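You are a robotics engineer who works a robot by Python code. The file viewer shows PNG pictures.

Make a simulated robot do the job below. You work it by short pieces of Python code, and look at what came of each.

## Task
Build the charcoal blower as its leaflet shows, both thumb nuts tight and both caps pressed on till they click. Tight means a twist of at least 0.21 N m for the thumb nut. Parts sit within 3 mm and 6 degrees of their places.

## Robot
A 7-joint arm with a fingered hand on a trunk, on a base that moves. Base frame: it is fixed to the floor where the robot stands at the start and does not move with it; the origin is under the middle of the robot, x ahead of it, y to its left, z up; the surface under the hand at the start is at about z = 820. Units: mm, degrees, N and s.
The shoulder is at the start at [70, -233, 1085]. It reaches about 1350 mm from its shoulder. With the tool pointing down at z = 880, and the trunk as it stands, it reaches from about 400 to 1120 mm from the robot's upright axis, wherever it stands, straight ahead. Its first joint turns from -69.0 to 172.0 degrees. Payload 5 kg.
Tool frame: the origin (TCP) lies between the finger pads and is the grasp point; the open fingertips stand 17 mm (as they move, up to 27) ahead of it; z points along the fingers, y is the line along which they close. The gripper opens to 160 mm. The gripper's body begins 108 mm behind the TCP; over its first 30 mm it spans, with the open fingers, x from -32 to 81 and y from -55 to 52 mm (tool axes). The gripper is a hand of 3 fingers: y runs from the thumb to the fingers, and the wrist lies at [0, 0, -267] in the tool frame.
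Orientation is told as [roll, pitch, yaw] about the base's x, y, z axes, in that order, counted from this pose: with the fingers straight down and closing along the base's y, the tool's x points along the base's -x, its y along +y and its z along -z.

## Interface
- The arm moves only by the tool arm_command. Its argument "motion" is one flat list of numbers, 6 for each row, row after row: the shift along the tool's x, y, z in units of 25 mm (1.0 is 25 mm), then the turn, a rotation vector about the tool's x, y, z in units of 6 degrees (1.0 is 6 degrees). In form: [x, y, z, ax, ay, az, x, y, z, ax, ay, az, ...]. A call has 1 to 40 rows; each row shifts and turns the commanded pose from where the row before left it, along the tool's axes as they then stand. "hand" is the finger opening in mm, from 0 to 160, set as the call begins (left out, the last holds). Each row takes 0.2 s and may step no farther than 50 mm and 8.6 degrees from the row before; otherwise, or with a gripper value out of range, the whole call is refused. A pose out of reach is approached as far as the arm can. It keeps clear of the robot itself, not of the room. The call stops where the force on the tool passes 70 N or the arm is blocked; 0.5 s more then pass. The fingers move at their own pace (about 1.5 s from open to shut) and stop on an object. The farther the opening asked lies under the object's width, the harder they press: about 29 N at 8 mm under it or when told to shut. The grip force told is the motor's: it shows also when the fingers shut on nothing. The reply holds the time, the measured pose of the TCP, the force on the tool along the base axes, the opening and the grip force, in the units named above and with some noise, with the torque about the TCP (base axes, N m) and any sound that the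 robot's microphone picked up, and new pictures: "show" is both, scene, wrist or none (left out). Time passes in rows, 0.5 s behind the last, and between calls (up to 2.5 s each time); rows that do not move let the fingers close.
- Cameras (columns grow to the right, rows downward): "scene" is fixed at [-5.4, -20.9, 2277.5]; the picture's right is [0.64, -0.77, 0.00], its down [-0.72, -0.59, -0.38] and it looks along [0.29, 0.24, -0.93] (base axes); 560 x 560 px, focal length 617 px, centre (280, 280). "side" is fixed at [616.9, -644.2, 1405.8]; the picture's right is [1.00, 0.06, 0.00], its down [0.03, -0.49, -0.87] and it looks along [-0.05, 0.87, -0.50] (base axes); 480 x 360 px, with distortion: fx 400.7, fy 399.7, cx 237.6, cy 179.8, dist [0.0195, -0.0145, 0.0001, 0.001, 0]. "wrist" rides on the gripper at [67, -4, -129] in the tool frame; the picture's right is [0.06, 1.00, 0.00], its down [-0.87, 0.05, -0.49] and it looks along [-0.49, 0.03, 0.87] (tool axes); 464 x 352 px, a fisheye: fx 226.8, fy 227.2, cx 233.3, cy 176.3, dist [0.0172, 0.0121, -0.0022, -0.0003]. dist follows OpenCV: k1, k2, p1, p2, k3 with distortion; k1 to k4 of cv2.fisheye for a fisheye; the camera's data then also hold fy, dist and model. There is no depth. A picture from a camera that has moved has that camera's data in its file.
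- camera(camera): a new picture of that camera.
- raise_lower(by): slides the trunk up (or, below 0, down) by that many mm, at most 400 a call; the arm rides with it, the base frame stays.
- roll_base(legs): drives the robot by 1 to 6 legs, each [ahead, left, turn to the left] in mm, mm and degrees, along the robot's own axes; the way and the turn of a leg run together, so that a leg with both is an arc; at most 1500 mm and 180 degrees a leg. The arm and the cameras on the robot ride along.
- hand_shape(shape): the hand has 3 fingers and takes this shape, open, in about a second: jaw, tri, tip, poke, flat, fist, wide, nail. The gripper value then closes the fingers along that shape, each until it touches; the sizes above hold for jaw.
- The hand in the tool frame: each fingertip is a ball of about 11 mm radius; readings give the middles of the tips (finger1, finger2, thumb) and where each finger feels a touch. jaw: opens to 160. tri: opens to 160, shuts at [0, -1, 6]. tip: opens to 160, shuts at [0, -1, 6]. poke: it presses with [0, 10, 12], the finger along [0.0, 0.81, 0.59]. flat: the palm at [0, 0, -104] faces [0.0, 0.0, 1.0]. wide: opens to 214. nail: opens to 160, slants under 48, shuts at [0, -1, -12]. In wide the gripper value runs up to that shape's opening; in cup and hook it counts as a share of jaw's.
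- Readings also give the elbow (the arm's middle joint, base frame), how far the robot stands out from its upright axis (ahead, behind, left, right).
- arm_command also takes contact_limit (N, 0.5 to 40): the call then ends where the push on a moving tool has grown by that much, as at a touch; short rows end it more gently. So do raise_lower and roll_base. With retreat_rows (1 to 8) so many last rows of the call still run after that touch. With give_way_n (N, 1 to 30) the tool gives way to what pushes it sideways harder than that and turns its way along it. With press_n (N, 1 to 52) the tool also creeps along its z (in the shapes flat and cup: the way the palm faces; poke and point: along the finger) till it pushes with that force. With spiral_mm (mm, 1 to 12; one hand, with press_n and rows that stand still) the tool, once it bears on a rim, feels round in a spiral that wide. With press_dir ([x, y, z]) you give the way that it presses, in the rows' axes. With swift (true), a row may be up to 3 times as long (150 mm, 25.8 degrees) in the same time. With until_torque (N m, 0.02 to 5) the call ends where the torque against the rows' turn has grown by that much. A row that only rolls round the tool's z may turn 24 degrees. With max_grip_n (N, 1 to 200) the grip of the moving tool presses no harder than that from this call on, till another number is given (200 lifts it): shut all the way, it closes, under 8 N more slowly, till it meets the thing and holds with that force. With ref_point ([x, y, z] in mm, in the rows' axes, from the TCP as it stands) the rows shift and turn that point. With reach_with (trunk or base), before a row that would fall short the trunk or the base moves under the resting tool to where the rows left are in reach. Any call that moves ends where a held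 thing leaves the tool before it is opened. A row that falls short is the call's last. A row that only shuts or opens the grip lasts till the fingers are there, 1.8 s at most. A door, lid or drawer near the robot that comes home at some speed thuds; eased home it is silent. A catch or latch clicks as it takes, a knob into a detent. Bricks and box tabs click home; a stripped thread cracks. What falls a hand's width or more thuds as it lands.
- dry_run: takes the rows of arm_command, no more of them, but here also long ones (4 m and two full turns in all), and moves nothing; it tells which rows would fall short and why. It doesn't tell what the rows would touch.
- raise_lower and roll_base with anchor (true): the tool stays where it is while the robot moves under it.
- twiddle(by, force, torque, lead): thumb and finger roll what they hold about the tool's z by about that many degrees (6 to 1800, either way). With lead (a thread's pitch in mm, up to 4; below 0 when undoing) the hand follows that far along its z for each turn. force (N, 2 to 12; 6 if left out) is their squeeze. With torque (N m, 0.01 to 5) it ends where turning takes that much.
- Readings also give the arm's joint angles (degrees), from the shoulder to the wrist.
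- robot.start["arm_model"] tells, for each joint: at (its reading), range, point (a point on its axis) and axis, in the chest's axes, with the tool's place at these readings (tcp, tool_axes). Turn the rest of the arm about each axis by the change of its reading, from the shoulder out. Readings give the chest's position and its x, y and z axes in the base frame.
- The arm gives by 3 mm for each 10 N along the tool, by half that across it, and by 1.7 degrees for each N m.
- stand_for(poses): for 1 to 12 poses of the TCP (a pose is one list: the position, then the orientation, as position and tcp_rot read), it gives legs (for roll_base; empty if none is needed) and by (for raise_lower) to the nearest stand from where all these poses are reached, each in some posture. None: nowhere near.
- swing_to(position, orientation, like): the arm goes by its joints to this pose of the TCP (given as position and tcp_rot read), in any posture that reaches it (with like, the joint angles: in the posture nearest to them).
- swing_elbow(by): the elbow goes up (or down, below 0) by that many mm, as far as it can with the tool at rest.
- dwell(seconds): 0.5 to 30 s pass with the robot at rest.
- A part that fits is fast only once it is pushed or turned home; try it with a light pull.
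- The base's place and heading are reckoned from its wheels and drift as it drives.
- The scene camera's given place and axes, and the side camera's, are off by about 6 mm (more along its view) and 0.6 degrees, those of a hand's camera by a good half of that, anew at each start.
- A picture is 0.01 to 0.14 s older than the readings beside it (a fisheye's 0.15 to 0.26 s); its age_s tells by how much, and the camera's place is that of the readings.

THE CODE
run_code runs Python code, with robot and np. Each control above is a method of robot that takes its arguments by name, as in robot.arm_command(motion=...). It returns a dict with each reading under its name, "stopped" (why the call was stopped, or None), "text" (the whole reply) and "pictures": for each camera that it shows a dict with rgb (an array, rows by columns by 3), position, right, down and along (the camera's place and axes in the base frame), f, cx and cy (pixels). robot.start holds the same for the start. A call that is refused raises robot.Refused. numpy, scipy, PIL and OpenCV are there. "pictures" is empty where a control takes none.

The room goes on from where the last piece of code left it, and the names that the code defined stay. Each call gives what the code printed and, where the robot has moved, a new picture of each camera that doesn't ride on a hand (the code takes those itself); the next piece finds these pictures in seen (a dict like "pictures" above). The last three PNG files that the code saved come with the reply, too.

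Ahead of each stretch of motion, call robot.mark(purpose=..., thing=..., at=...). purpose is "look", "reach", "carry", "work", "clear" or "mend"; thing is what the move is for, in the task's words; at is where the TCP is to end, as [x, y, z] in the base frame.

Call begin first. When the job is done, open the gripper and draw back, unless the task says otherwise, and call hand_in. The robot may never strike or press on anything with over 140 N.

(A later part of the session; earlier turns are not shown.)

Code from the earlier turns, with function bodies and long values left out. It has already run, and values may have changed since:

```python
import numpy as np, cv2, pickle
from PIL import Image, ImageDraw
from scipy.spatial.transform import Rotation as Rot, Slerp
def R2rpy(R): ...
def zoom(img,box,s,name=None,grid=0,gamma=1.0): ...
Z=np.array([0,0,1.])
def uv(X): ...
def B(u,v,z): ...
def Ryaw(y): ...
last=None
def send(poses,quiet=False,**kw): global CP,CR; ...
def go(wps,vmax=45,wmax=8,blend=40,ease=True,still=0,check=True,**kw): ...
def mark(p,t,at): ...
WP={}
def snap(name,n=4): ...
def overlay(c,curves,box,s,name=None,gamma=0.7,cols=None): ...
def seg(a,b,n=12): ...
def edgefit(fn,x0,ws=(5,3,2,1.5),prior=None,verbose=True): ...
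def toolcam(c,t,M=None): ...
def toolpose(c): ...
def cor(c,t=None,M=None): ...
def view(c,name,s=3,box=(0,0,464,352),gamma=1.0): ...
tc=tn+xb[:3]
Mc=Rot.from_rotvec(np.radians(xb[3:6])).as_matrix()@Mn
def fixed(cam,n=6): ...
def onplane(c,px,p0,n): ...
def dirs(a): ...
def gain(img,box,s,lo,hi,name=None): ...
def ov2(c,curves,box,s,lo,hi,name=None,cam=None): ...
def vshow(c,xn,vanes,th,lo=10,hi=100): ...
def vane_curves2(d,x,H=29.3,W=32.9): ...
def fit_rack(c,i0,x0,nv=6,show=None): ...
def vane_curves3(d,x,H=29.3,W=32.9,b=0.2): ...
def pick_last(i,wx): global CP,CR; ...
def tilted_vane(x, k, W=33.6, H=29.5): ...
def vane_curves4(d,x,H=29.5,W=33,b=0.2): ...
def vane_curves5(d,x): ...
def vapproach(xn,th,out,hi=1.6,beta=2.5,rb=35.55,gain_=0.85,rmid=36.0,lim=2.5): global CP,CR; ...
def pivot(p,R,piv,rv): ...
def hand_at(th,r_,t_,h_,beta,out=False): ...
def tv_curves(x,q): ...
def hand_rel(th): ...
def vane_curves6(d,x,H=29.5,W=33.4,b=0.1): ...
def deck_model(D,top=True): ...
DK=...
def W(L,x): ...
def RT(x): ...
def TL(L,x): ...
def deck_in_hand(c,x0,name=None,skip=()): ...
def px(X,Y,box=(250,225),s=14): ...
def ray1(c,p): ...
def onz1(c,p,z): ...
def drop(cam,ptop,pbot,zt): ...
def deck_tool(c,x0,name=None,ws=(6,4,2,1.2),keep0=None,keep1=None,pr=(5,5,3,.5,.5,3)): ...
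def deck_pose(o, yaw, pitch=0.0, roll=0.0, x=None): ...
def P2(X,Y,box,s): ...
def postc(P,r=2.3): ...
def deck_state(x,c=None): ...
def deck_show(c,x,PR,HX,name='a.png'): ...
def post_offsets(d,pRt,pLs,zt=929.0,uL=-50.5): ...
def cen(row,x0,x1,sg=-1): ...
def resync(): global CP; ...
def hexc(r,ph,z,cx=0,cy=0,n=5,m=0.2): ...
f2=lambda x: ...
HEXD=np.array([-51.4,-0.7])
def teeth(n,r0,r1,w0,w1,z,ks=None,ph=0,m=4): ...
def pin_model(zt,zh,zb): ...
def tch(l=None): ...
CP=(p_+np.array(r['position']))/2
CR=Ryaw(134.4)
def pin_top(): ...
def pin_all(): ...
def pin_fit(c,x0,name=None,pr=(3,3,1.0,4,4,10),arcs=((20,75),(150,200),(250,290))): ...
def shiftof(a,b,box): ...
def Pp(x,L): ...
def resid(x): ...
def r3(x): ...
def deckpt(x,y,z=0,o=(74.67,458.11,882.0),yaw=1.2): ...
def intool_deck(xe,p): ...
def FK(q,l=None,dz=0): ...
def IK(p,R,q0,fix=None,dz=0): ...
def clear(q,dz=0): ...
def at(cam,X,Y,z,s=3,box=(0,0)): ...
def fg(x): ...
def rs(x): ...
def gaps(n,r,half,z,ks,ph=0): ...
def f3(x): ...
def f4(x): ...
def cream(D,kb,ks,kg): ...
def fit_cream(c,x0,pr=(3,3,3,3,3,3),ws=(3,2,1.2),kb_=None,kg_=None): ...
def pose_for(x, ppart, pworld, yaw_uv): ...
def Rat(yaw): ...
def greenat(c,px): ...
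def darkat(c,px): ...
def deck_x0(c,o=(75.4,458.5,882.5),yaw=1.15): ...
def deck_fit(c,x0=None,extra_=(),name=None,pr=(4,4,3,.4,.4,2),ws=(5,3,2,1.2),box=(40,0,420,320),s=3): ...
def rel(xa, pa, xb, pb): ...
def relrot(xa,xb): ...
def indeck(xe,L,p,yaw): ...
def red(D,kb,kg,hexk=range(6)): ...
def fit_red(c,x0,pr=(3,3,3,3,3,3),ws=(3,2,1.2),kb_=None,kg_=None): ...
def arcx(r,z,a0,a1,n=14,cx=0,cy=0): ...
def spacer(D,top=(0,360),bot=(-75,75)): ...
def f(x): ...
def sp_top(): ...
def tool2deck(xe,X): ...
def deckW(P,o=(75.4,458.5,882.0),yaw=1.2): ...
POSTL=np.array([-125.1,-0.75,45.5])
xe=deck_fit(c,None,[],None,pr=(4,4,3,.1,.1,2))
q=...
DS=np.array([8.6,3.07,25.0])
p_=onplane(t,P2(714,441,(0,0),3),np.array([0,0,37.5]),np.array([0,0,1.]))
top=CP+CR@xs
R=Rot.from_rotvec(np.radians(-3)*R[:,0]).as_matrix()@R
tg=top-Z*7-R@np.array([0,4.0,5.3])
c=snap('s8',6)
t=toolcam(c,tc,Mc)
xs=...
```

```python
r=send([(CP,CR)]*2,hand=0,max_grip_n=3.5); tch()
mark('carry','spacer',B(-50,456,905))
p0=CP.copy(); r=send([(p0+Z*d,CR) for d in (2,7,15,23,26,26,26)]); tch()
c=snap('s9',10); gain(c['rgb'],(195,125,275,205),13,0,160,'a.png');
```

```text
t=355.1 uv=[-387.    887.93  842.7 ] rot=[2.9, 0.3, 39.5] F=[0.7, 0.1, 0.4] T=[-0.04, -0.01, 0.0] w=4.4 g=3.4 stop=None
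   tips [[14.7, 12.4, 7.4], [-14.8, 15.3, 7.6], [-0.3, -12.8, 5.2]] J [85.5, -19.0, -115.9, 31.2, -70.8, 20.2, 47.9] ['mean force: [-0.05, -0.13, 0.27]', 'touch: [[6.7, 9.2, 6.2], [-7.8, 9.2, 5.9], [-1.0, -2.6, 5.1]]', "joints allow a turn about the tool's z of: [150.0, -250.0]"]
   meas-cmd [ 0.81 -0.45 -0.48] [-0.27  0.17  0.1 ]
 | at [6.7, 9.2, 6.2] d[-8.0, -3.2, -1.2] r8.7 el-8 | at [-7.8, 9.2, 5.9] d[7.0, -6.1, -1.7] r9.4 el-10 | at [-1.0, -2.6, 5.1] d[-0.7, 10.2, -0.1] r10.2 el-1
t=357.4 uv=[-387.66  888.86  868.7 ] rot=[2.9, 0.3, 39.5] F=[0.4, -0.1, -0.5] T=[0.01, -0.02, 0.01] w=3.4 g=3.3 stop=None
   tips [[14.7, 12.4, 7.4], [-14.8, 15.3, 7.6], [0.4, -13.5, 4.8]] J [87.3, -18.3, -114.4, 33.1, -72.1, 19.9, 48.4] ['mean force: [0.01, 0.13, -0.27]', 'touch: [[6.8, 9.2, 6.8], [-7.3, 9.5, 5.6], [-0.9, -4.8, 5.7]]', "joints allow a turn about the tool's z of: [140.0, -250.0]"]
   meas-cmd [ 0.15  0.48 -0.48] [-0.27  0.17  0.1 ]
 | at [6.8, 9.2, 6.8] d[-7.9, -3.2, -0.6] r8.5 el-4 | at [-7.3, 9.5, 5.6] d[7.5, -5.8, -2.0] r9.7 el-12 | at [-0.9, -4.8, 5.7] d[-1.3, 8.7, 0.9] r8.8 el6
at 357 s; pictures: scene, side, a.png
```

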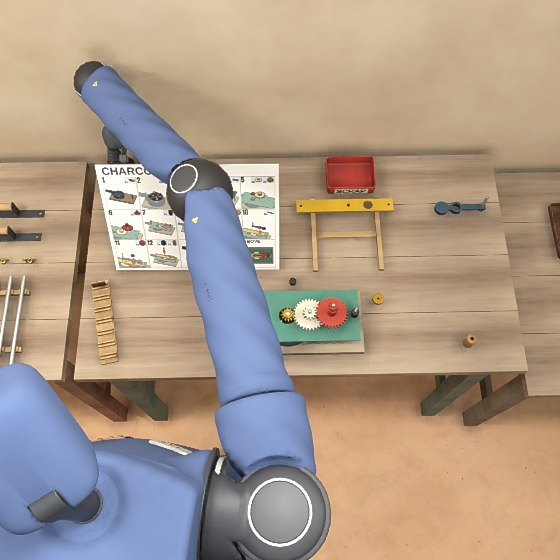

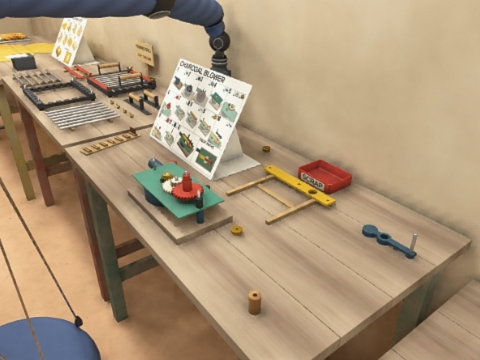

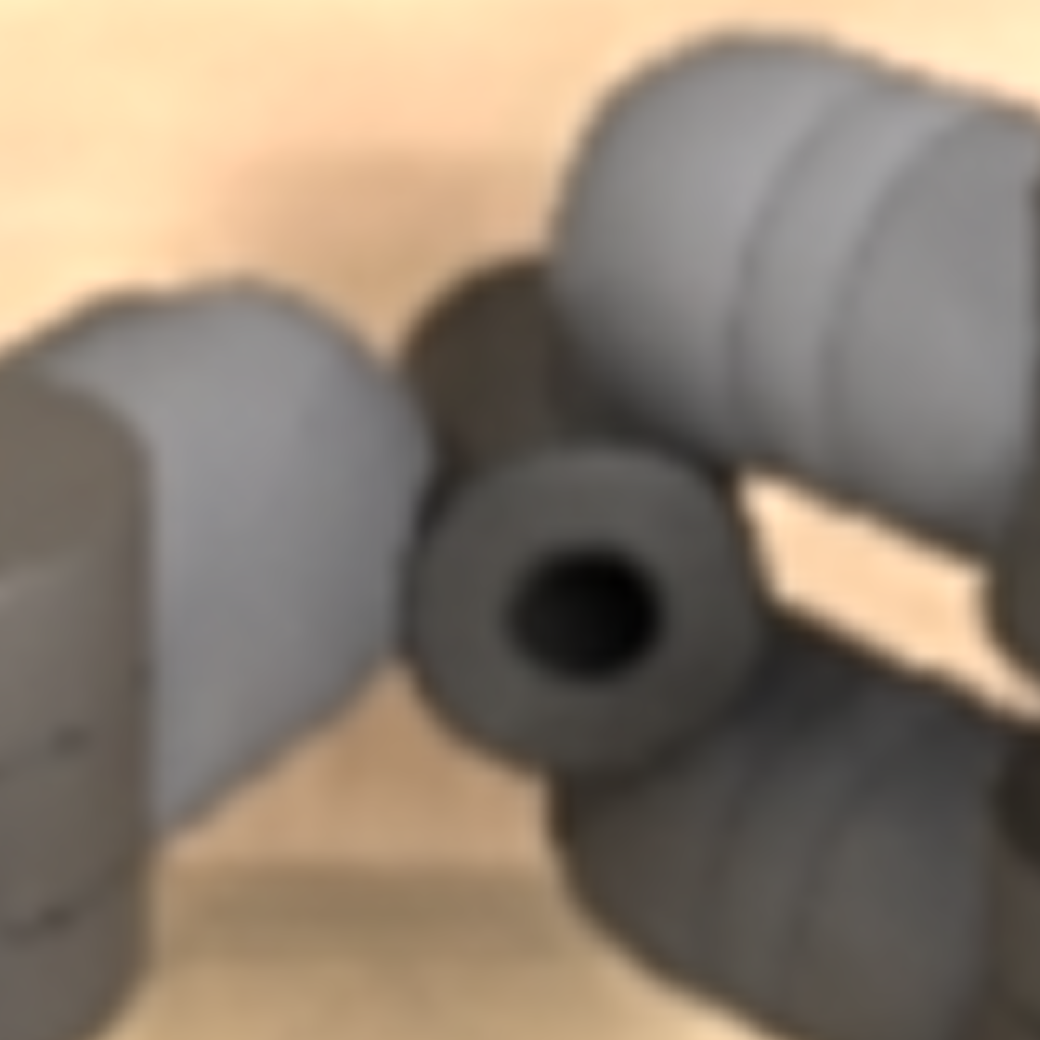

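```python
def fit_sp(c,x0,pr=(2,2,.7,4,3,.01)):
    t=toolcam(c,tc,Mc)
    return edgefit(lambda x:[(t,l) for l in TL([arcx(8.6,0,-40,60,12),arcx(8.6,0,110,165,8),arcx(8.6,0,270,310,6),arcx(3.07,0,0,360,18),arcx(8.5,-25,12,72,10)],x)],x0,ws=(3,2,1.2),prior=list(pr))
xs2=fit_sp(c,[-0.5,5.8,-1,3,0,0]); t=toolcam(c,tc,Mc)
overlay(t,TL(spacer(DS),xs2),(195,125,275,205),12,'a.png',.5)
tg,R=pose_for(xs2,[0,0,-25],deckpt(*(POSTL+[0,0,9]),o=(76,459.3,882.5)),0.6); print(uv(tg),R2rpy(R))
r=go([(B(-370,880,1020),Rat(40)),(B(-335,868,1150),Rat(45)),(B(-170,640,1150),Rat(95)),(tg+Z*45,R),(tg,R)],vmax=42,blend=55,still=3); tch()
c=snap('s10',10); view(c,'b.png',3)
xs2=fit_sp(c,xs2); xe=deck_fit(c,None,[],None,pr=(4,4,3,.1,.1,2)); print(rel(xs2,[0,0,-25],xe,POSTL),relrot(xs2,xe))
```

```text
fit [-0.43  6.06 -1.81  3.   -1.27  0.  ] sd [0.29 0.06 0.57 0.47 0.37 0.01] n 60 med|r| 0.08
[-48.64 461.89 959.89] [  3.     1.27 130.07]
t=363.3 uv=[-50.19 462.45 960.5 ] rot=[3.3, 1.1, 129.7] F=[-0.3, -1.0, 0.4] T=[0.03, -0.02, 0.04] w=3.3 g=4.0 stop=None
   tips [[15.2, 11.9, 8.1], [-14.8, 15.3, 7.6], [0.1, -13.5, 4.7]] J [113.6, 27.8, -126.5, 131.7, -59.3, 3.2, 0.2] ['mean force: [0.34, 0.03, -0.24]', 'touch: [[7.3, 9.0, 7.1], [-8.2, 9.5, 6.1], [-0.9, -3.6, 5.5]]', "joints allow a turn about the tool's z of: [170.0, -170.0]"]
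   meas-cmd [-1.55  0.56  0.61] [-0.06  0.34 -0.37]
 | at [7.3, 9.0, 7.1] d[-7.9, -2.9, -1.0] r8.5 el-7 | at [-8.2, 9.5, 6.1] d[6.6, -5.8, -1.5] r8.9 el-10 | at [-0.9, -3.6, 5.5] d[-1.0, 9.9, 0.8] r10.0 el5
fit [-0.63  6.23 -1.98  2.83 -0.53  0.  ] sd [0.24 0.06 0.46 0.46 0.38 0.01] n 60 med|r| 0.09
fit [122.19  -1.27  80.99   3.    -1.24  -0.8 ] sd [3.99 0.11 0.19 0.1  0.09 0.07] n 63 med|r| 0.05
deck origin [ 75.34 460.29 881.68] yaw 1.40
[ -0.76   0.8  -10.03] [-0.17 -0.73 -0.79]
at 363 s; pictures: scene, side, a.png, b.png
```

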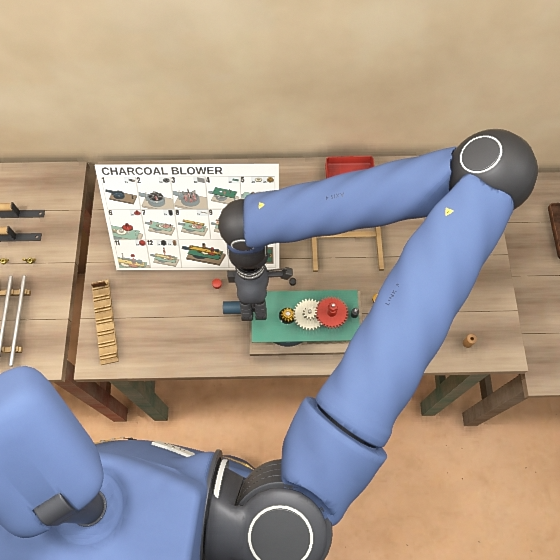

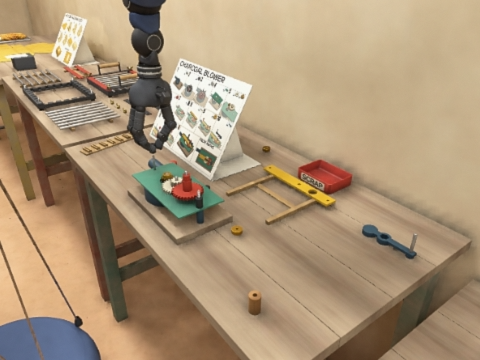

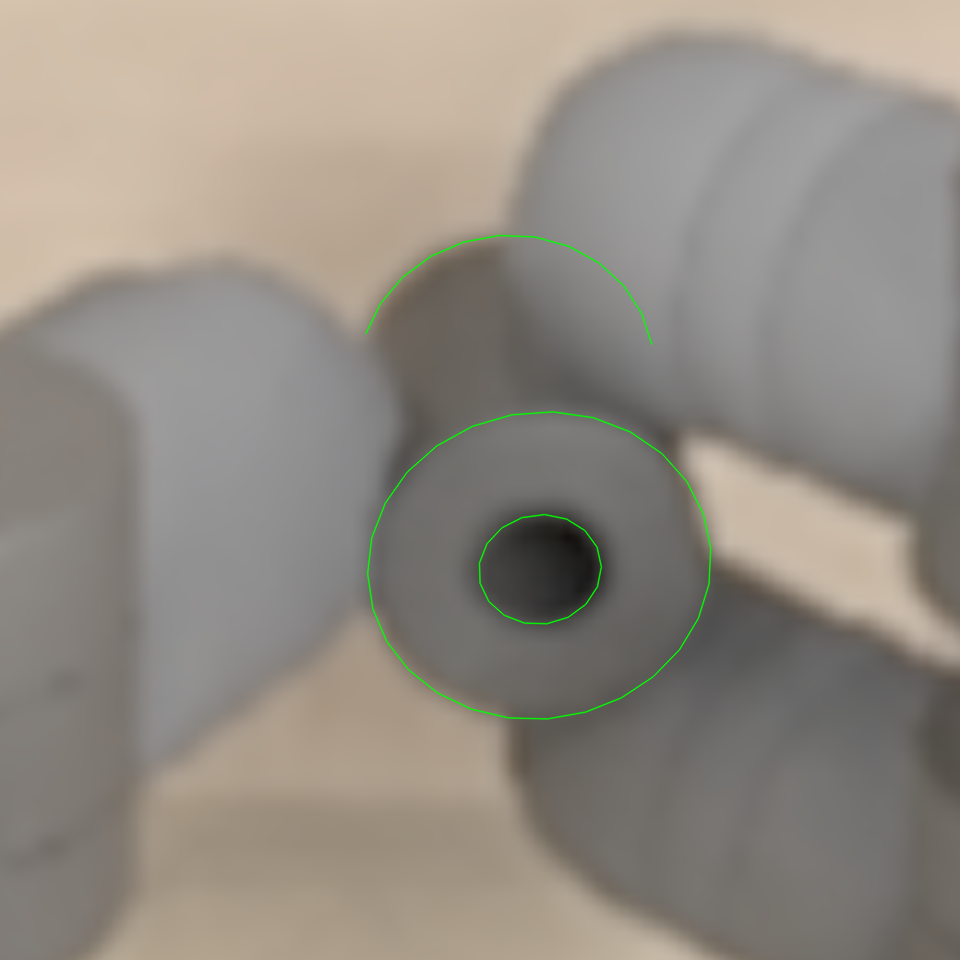

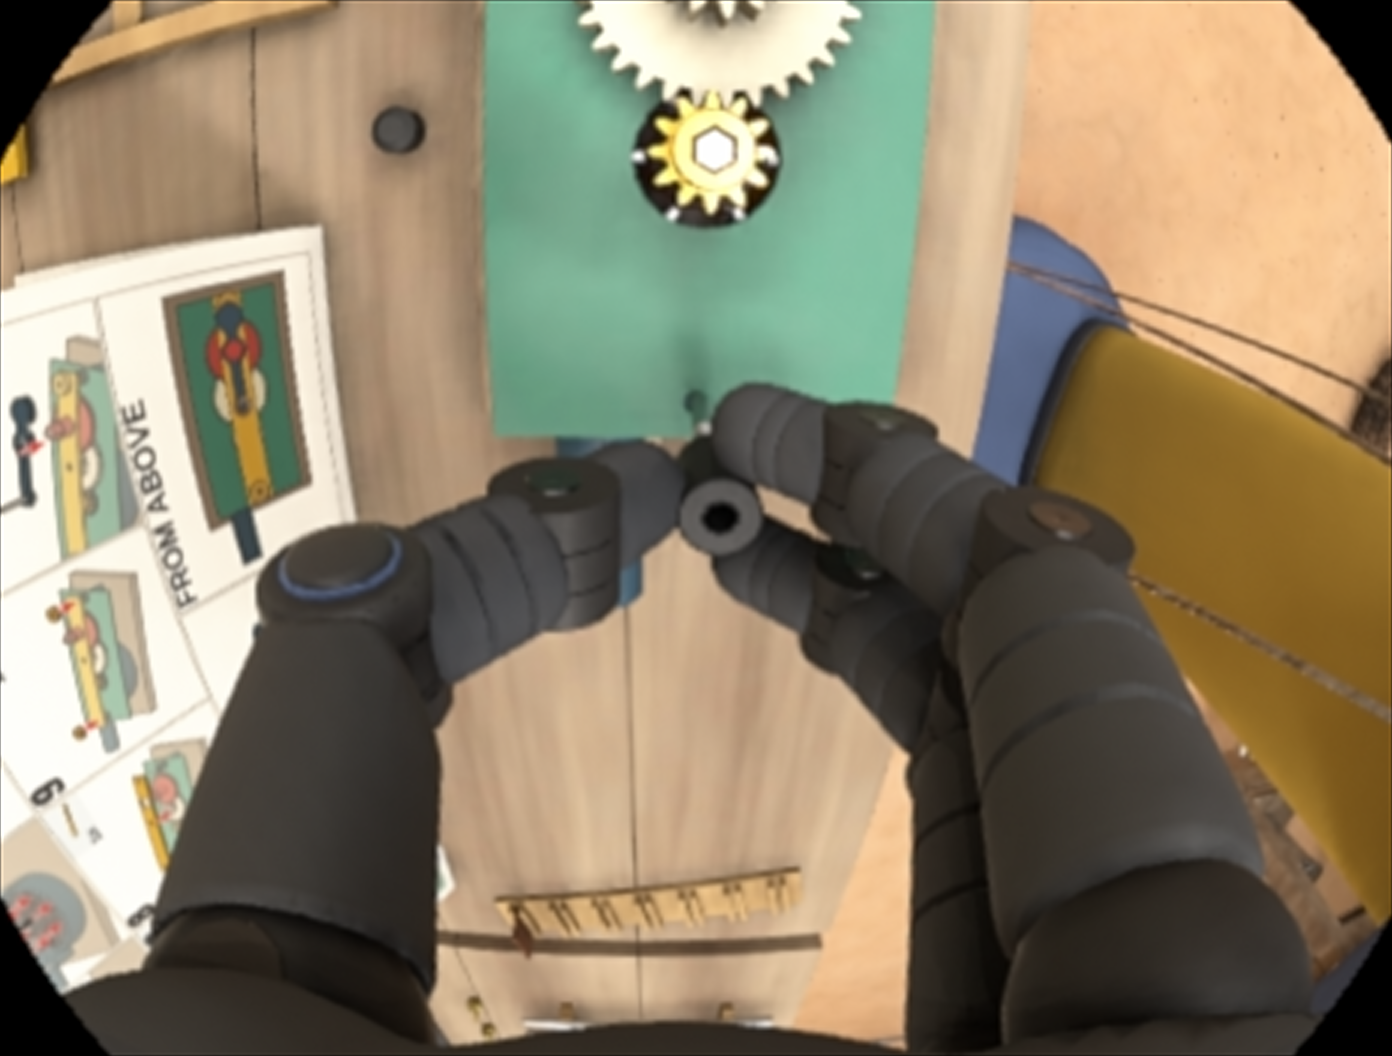

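```python
EXL=[seg([DK['x0'],25,0],[DK['x0'],58,0],10),arcx(DK['rb'],0,70,290,24,DK['hb'],0),arcx(DK['rh'],0,-50,130,8,DK['hl'],0)]
xe=deck_fit(c,None,EXL,None,pr=(4,4,3,.1,.1,2)); print(rel(xs2,[0,0,-25],xe,POSTL),relrot(xs2,xe))
t=toolcam(c,tc,Mc)
overlay(t,TL(EXL+[arcx(3,z_,0,360,14,*POSTL[:2]) for z_ in (0,25,45.5)]+hexc(6,2.6,19.8,*HEXD,m=0),xe),(190,25,280,185),7,'a.png',.8);
```

```text
fit [122.33  -1.33  81.     3.07  -1.28  -0.88] sd [0.09 0.09 0.17 0.12 0.09 0.06] n 104 med|r| 0.10
deck origin [ 75.48 460.35 881.66] yaw 1.48
[-0.59  0.64 -9.95] [-0.23 -0.77 -0.86]
at 363 s; pictures: a.png
```

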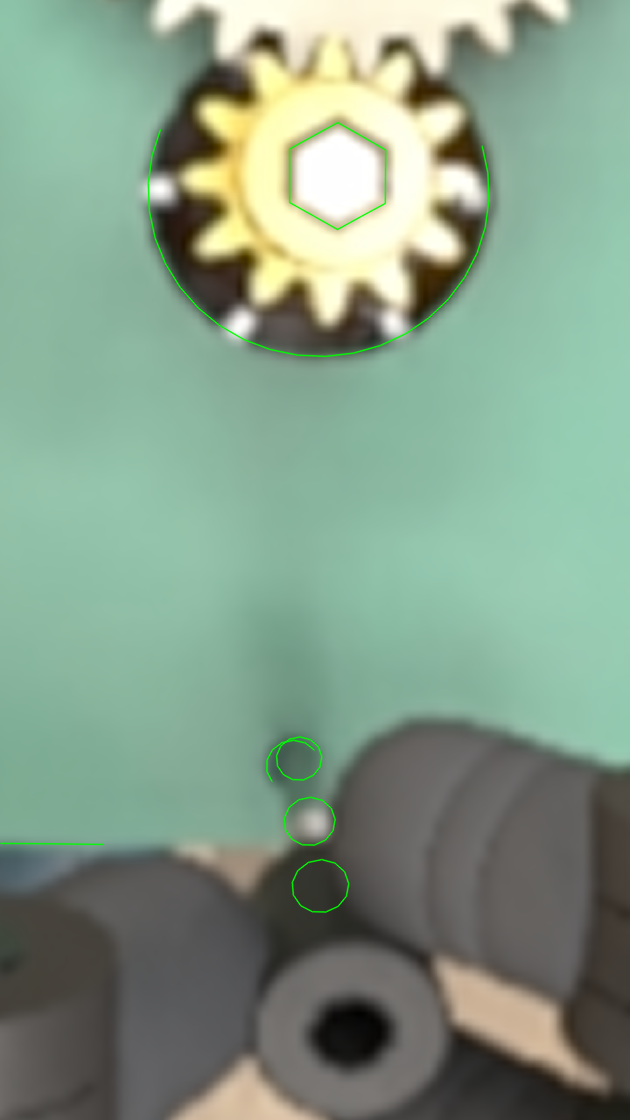

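```python
POSTL=np.array([-125.5,-0.7,45.5])
mark('work','spacer',CP-Z*55)
p0=CP.copy(); e,n=dirs(1.2); o=-e*1.0+n*0.5
r=send([(p0+o*f-Z*d,CR) for f,d in ((.7,3),(1,6),(1,7),(1,7),(1,7))])
c=snap('s11',10); xs2=fit_sp(c,xs2); xe=deck_fit(c,None,EXL,None,pr=(4,4,3,.1,.1,2)); d_=rel(xs2,[0,0,-25],xe,POSTL); print(d_,relrot(xs2,xe))
```

```text
t=364.4 uv=[-52.18 461.76 952.7 ] rot=[3.4, 1.1, 129.8] F=[-0.3, 0.1, -0.3] T=[0.03, 0.02, 0.01] w=3.3 g=3.2 stop=None
   tips [[15.2, 11.9, 8.1], [-14.8, 15.3, 7.6], [0.1, -13.5, 4.7]] J [112.8, 27.6, -126.7, 131.4, -59.1, 2.5, 0.1] ['mean force: [0.21, -0.09, -0.38]', 'touch: [[6.5, 8.8, 7.6], [-7.7, 9.2, 5.5], [-0.9, -4.1, 5.7]]', "joints allow a turn about the tool's z of: [170.0, -170.0]"]
   meas-cmd [-2.53 -0.61 -0.19] [-0.13  0.42 -0.27]
fit [-0.48  6.23 -2.2   2.97 -0.53  0.  ] sd [0.24 0.06 0.47 0.46 0.39 0.01] n 60 med|r| 0.10
fit [124.59   0.45  73.28   3.05  -1.31  -0.89] sd [0.08 0.09 0.18 0.11 0.1  0.06] n 104 med|r| 0.10
deck origin [ 76.57 459.48 882.51] yaw 1.48
[ 0.97 -0.79 -2.25] [-0.08 -0.8  -0.87]
at 364 s; pictures: scene, side
```

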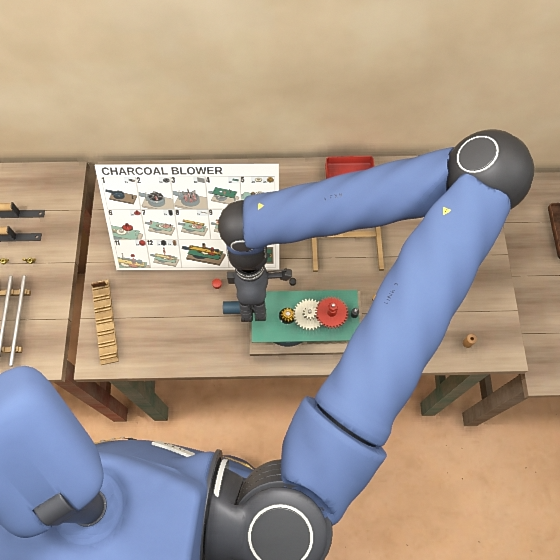

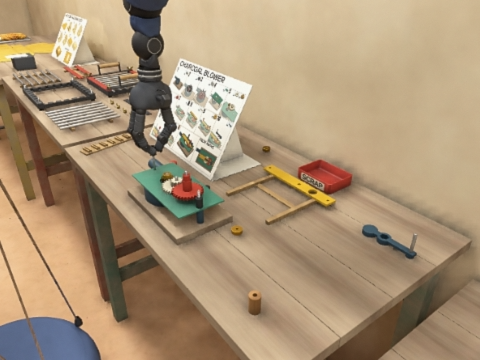

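```python
p0=CP.copy(); o=e*0.95-n*0.75
ps=[(p0+o-Z*d,CR) for d in (0.2,1.2,2.5,4,6,10,15,20,25,30,35,40,44,46.5,48,49.5)]
r=send(ps,contact_limit=2.2); tch()
if r['stopped']: resync()
c=snap('s12',10); print(uv(CP),p0[2]-CP[2]); gain(c['rgb'],(175,105,295,205),10,0,200,'b.png');
xs2=fit_sp(c,xs2); xe=deck_fit(c,None,EXL[:2],None,pr=(4,4,3,.1,.1,2)); print(rel(xs2,[0,0,-25],xe,POSTL))
```

```text
t=367.0 uv=[-49.4  460.89 928.6 ] rot=[3.3, 1.1, 129.9] F=[0.3, -0.8, 0.3] T=[-0.05, -0.01, 0.01] w=3.2 g=3.1 stop=stopped in row 11: the force on the tool changed by as much as was asked; the commanded pose now lies on the row's line, as far along as the tool got
   tips [[15.1, 13.4, 6.5], [-14.8, 15.3, 7.6], [0.1, -13.5, 4.7]] J [110.6, 27.4, -127.5, 130.6, -58.7, 0.2, -0.7] ['touch: [[7.0, 9.9, 5.8], [-7.9, 8.8, 6.2], [-0.5, -2.9, 5.8]]', "joints allow a turn about the tool's z of: [170.0, -170.0]", "stopped in row 11: the force on the tool changed by as much as was asked; the commanded pose now lies on the row's line, as far along as the tool got"]
   meas-cmd [-0.71 -0.75 25.21] [-0.06  0.34 -0.17]
 | at [7.0, 9.9, 5.8] d[-8.1, -3.5, -0.7] r8.9 el-5 | at [-7.9, 8.8, 6.2] d[6.9, -6.5, -1.4] r9.6 el-8 | at [-0.5, -2.9, 5.8] d[-0.6, 10.6, 1.1] r10.7 el6
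[-48.69 461.64 929.61] 23.27299340278182
fit [-0.16  6.57 -2.59  2.65 -0.41  0.  ] sd [0.28 0.07 0.53 0.48 0.42 0.01] n 60 med|r| 0.13
fit [123.25   2.27  50.27   2.99  -1.22  -0.68] sd [0.09 0.08 0.15 0.09 0.09 0.07] n 87 med|r| 0.10
deck origin [ 75.69 458.12 882.28] yaw 1.28
[-1.32 -0.42 20.17]
at 367 s; pictures: scene, side, b.png
```

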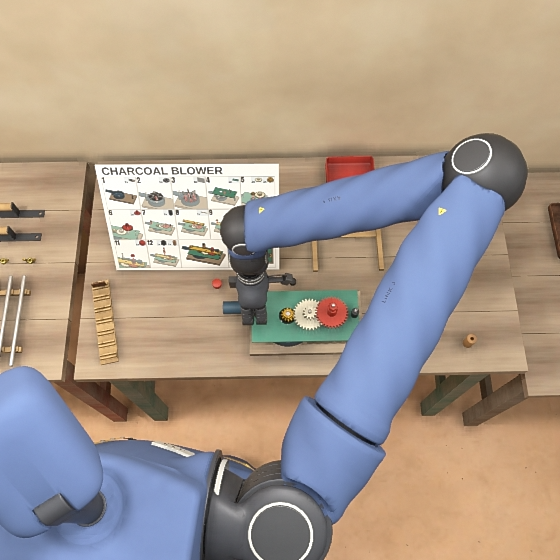

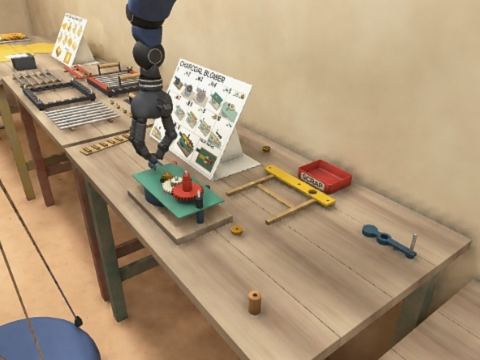

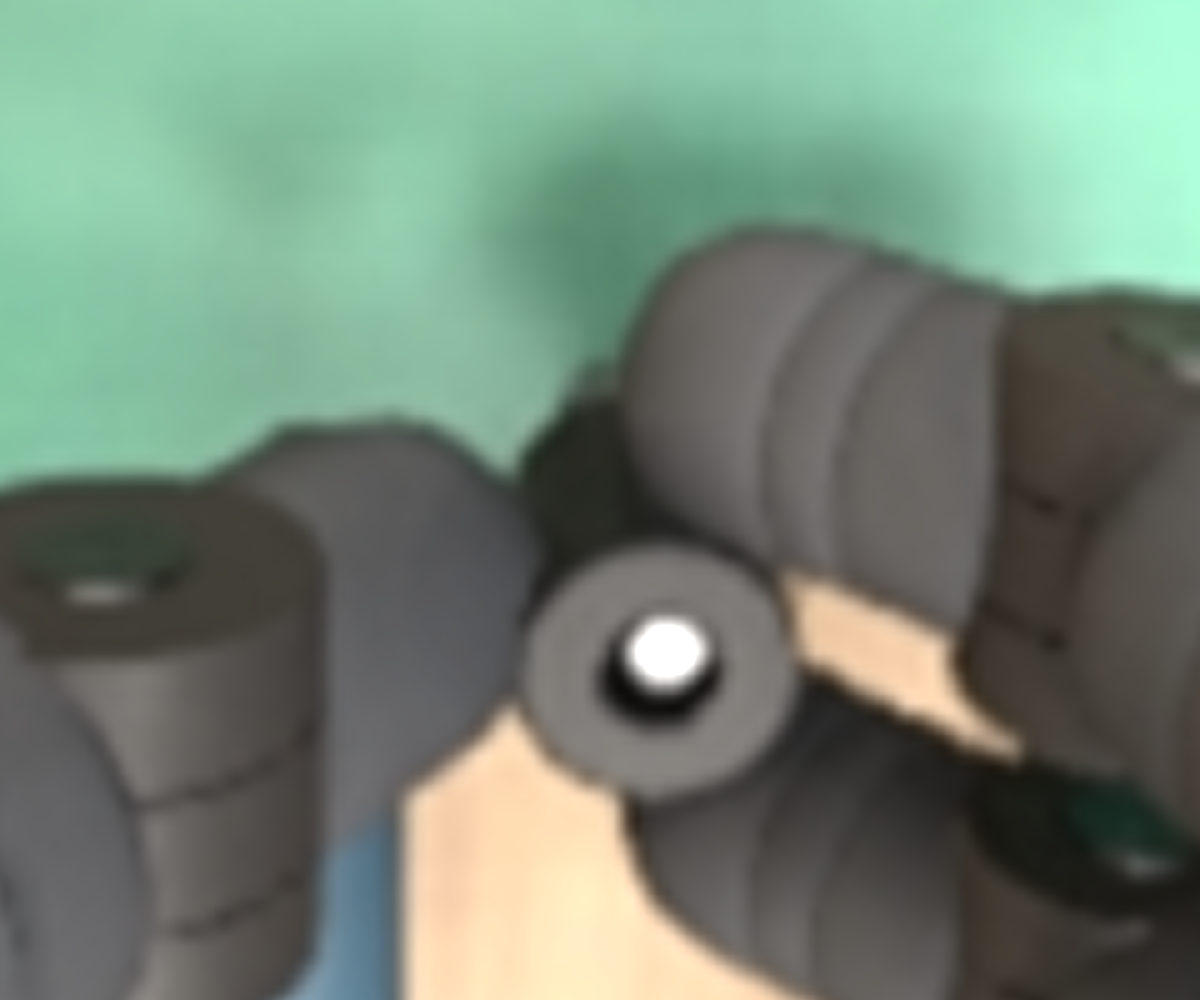

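```python
p0=CP.copy(); o=-e*0.8-n*0.2
r=send([(p0+o-Z*d,CR) for d in (1.5,5,10,15,19,22,24,25.5)],contact_limit=4); tch()
if r['stopped']: resync()
print(uv(CP),p0[2]-CP[2])
mark('clear','spacer',CP+Z*70)
p0=CP.copy(); R1=Ryaw(130); Rs=Slerp([0,1],Rot.from_matrix([CR,R1]))
r=send([(p0+Z*d,Rs(f).as_matrix()) for d,f in ((0,0),(0,0),(0,0),(3,0),(18,0),(45,.4),(72,.8),(84,1),(84,1),(84,1))],hand=40,max_grip_n=28)
c=snap('s13',10); view(c,'a.png',3)
D_=fixed('side',10); Image.fromarray(zoom(D_['rgb'],(135,150,225,225),14,gamma=0.9)).save('c.png')
S_=fixed('scene',12); Image.fromarray(zoom(S_['rgb'],(285,150,405,280),10,gamma=0.9)).save('b.png')
```

```text
t=369.3 uv=[-49.98 460.98 907.1 ] rot=[3.2, 1.2, 129.8] F=[2.3, -2.9, 1.5] T=[-0.04, 0.0, 0.02] w=3.0 g=3.9 stop=stopped in row 8: the force on the tool changed by as much as was asked; the commanded pose now lies on the row's line, as far along as the tool got
   tips [[15.1, 13.4, 6.5], [-14.8, 15.3, 7.6], [0.1, -13.5, 4.7]] J [105.8, 28.5, -124.8, 129.4, -61.8, -2.4, -1.6] ['touch: [[6.6, 10.1, 5.7], [-7.9, 9.2, 5.6], [-0.8, -3.2, 5.6]]', "joints allow a turn about the tool's z of: [170.0, -170.0]", "stopped in row 8: the force on the tool changed by as much as was asked; the commanded pose now lies on the row's line, as far along as the tool got"]
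   meas-cmd [-0.49 -0.45  2.99] [-0.07  0.2  -0.27]
 | at [6.6, 10.1, 5.7] d[-8.5, -3.3, -0.8] r9.2 el-5 | at [-7.9, 9.2, 5.6] d[6.9, -6.1, -2.0] r9.4 el-12 | at [-0.8, -3.2, 5.6] d[-0.9, 10.3, 0.9] r10.4 el5
[-49.48 461.42 906.96] 22.653229172425313
t=373.4 uv=[-52.36 461.38 990.  ] rot=[0.3, -0.2, 130.1] F=[-0.1, 0.3, -0.4] T=[-0.01, 0.01, 0.0] w=39.6 g=0.1 stop=None
   tips [[14.9, 31.6, 6.9], [-15.1, 29.7, 5.9], [0.0, -32.2, 5.4]] J [113.2, 31.3, -120.9, 134.4, -63.5, 2.0, 0.8] ['mean force: [-0.13, 0.21, 0.45]', "joints allow a turn about the tool's z of: [170.0, -170.0]"]
   meas-cmd [-2.88 -0.04 -0.96] [-0.04  0.36  0.1 ]
at 373 s; pictures: scene, side, a.png, c.png, b.png
```

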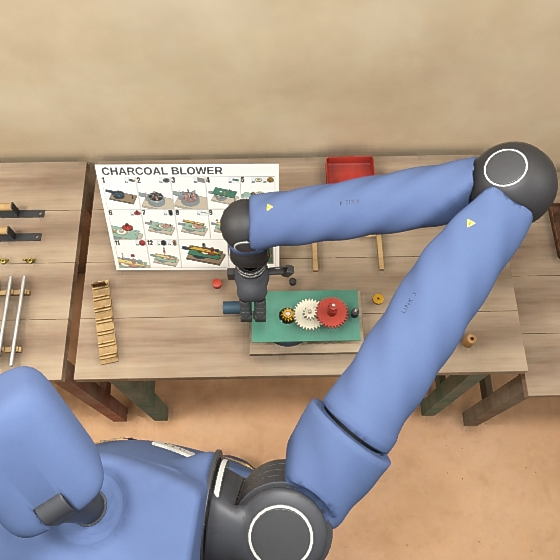

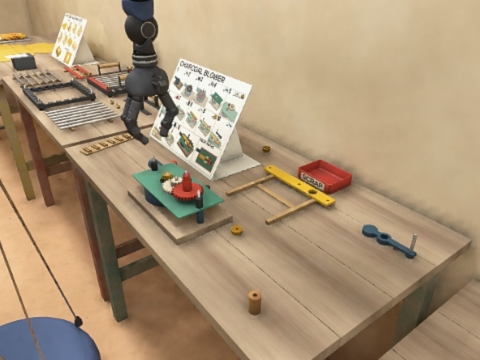

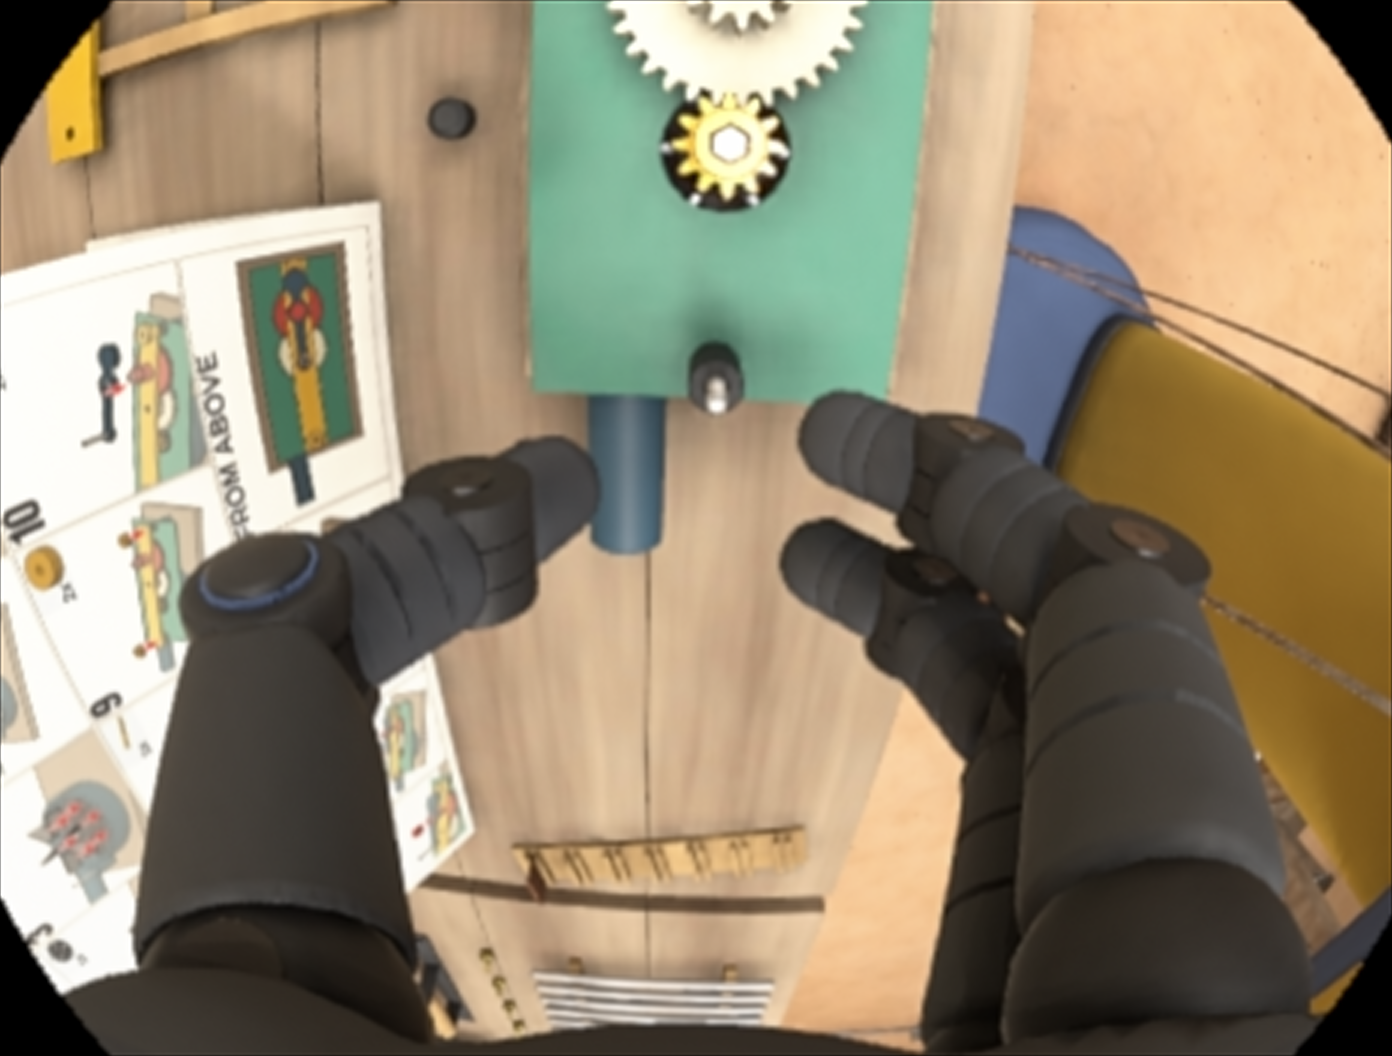

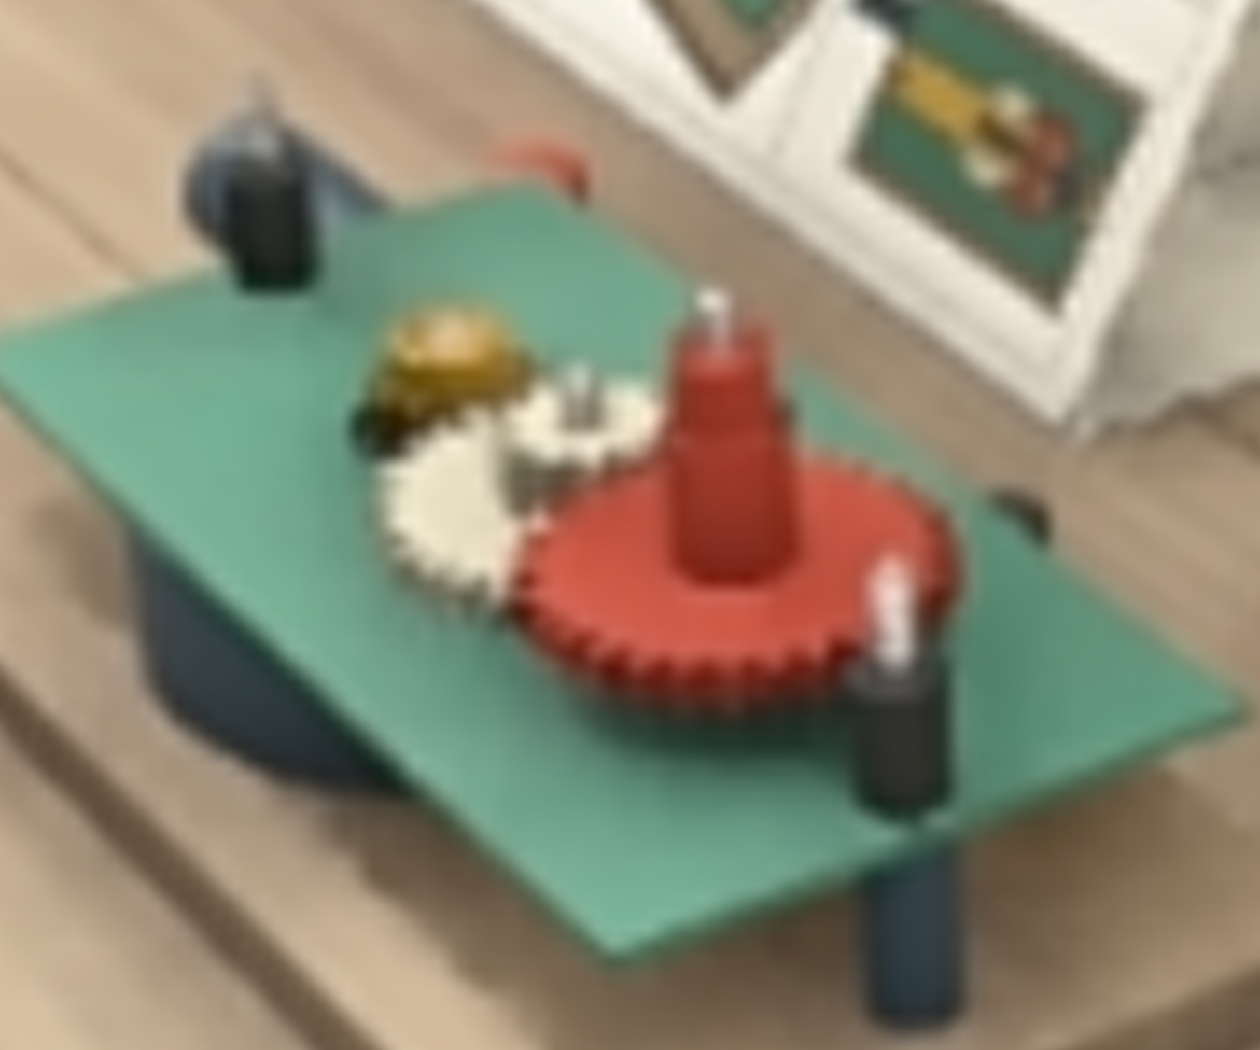

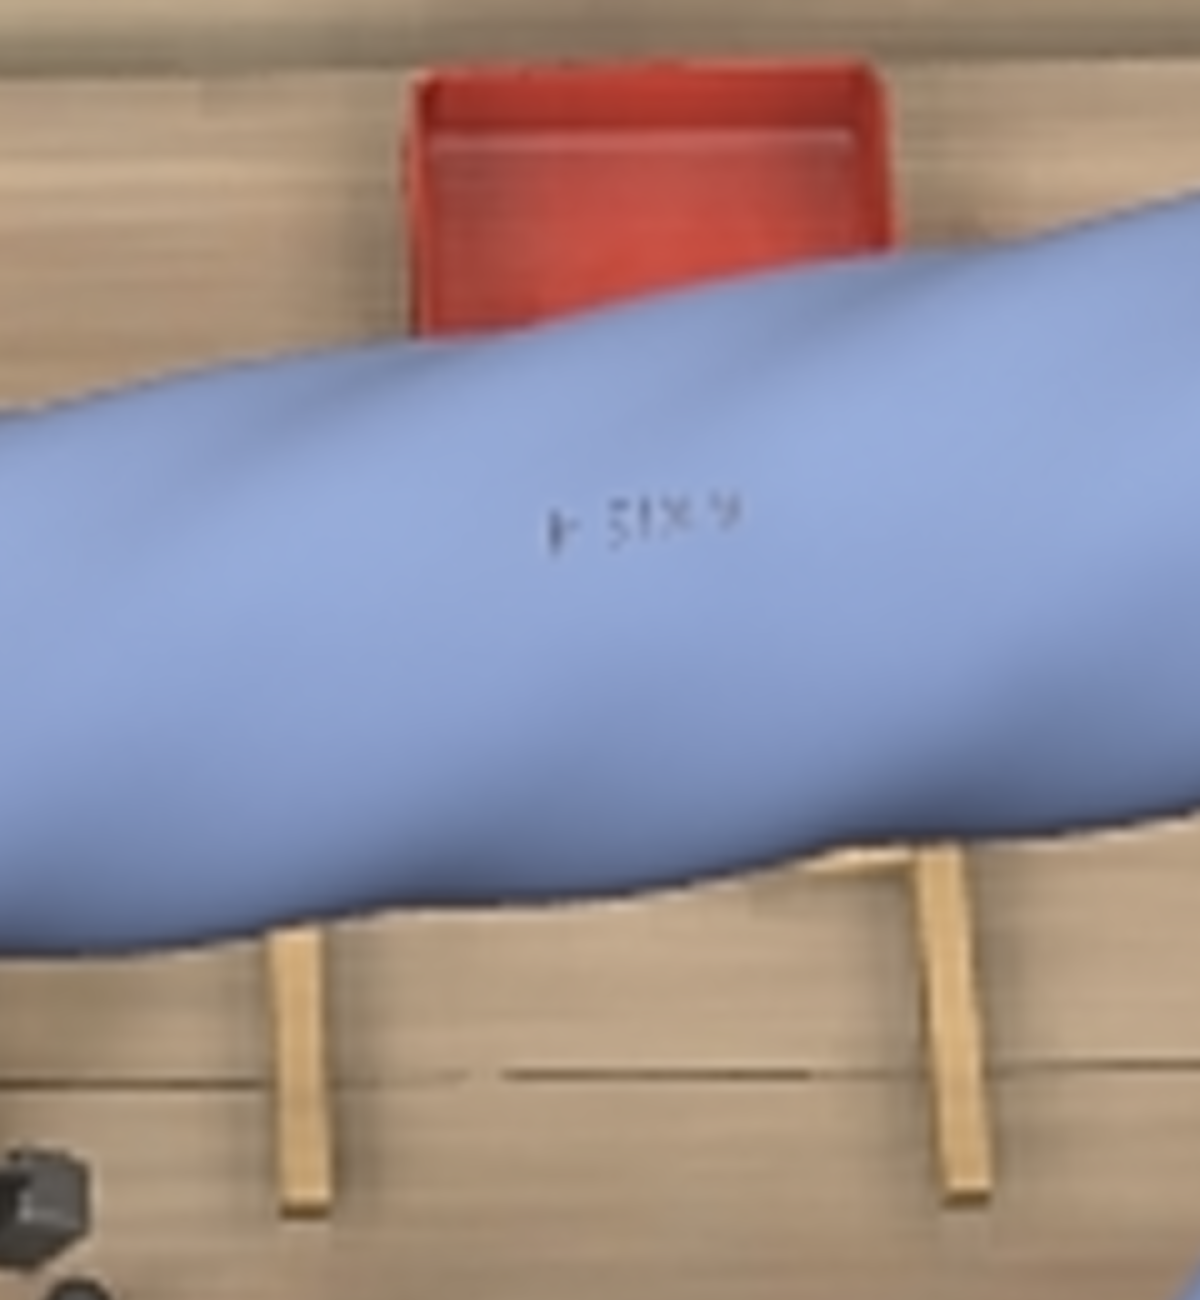

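```python
w_=WP['s1']; cam=cor(w_)
D_=fixed('side',16)
Image.fromarray(zoom(D_['rgb'],(255,150,360,215),14,gamma=0.8)).save('a.png')
Image.fromarray(zoom(w_['rgb'],(120,0,400,170),5,gamma=0.8)).save('b.png')
Image.fromarray(zoom(WP['s2']['rgb'],(120,0,400,170),5,gamma=0.8)).save('c.png')
for nm,X,Y,z in (('rim front',862,20,853),('rim front',857,80,853),('rim left',640,97,853),('rim back',402,40,853),('bridge back',947,10,837),('bridge back',905,390,837),('bridge front',1086,10,837),('bridge front',1018,440,837),('stick end',885,288,832)):
    print(nm,at(cam,X,Y,z))
```

```text
rim front [152.1  829.76 853.  ]
rim front [138.59 829.62 853.  ]
rim left [130.46 874.22 853.  ]
rim back [145.1  927.14 853.  ]
bridge back [162.97 806.4  837.  ]
bridge back [ 65.93 803.79 837.  ]
bridge front [173.15 769.73 837.  ]
bridge front [ 55.59 767.5  837.  ]
stick end [ 91.08 812.06 832.  ]
at 373 s; pictures: a.png, b.png, c.png
```

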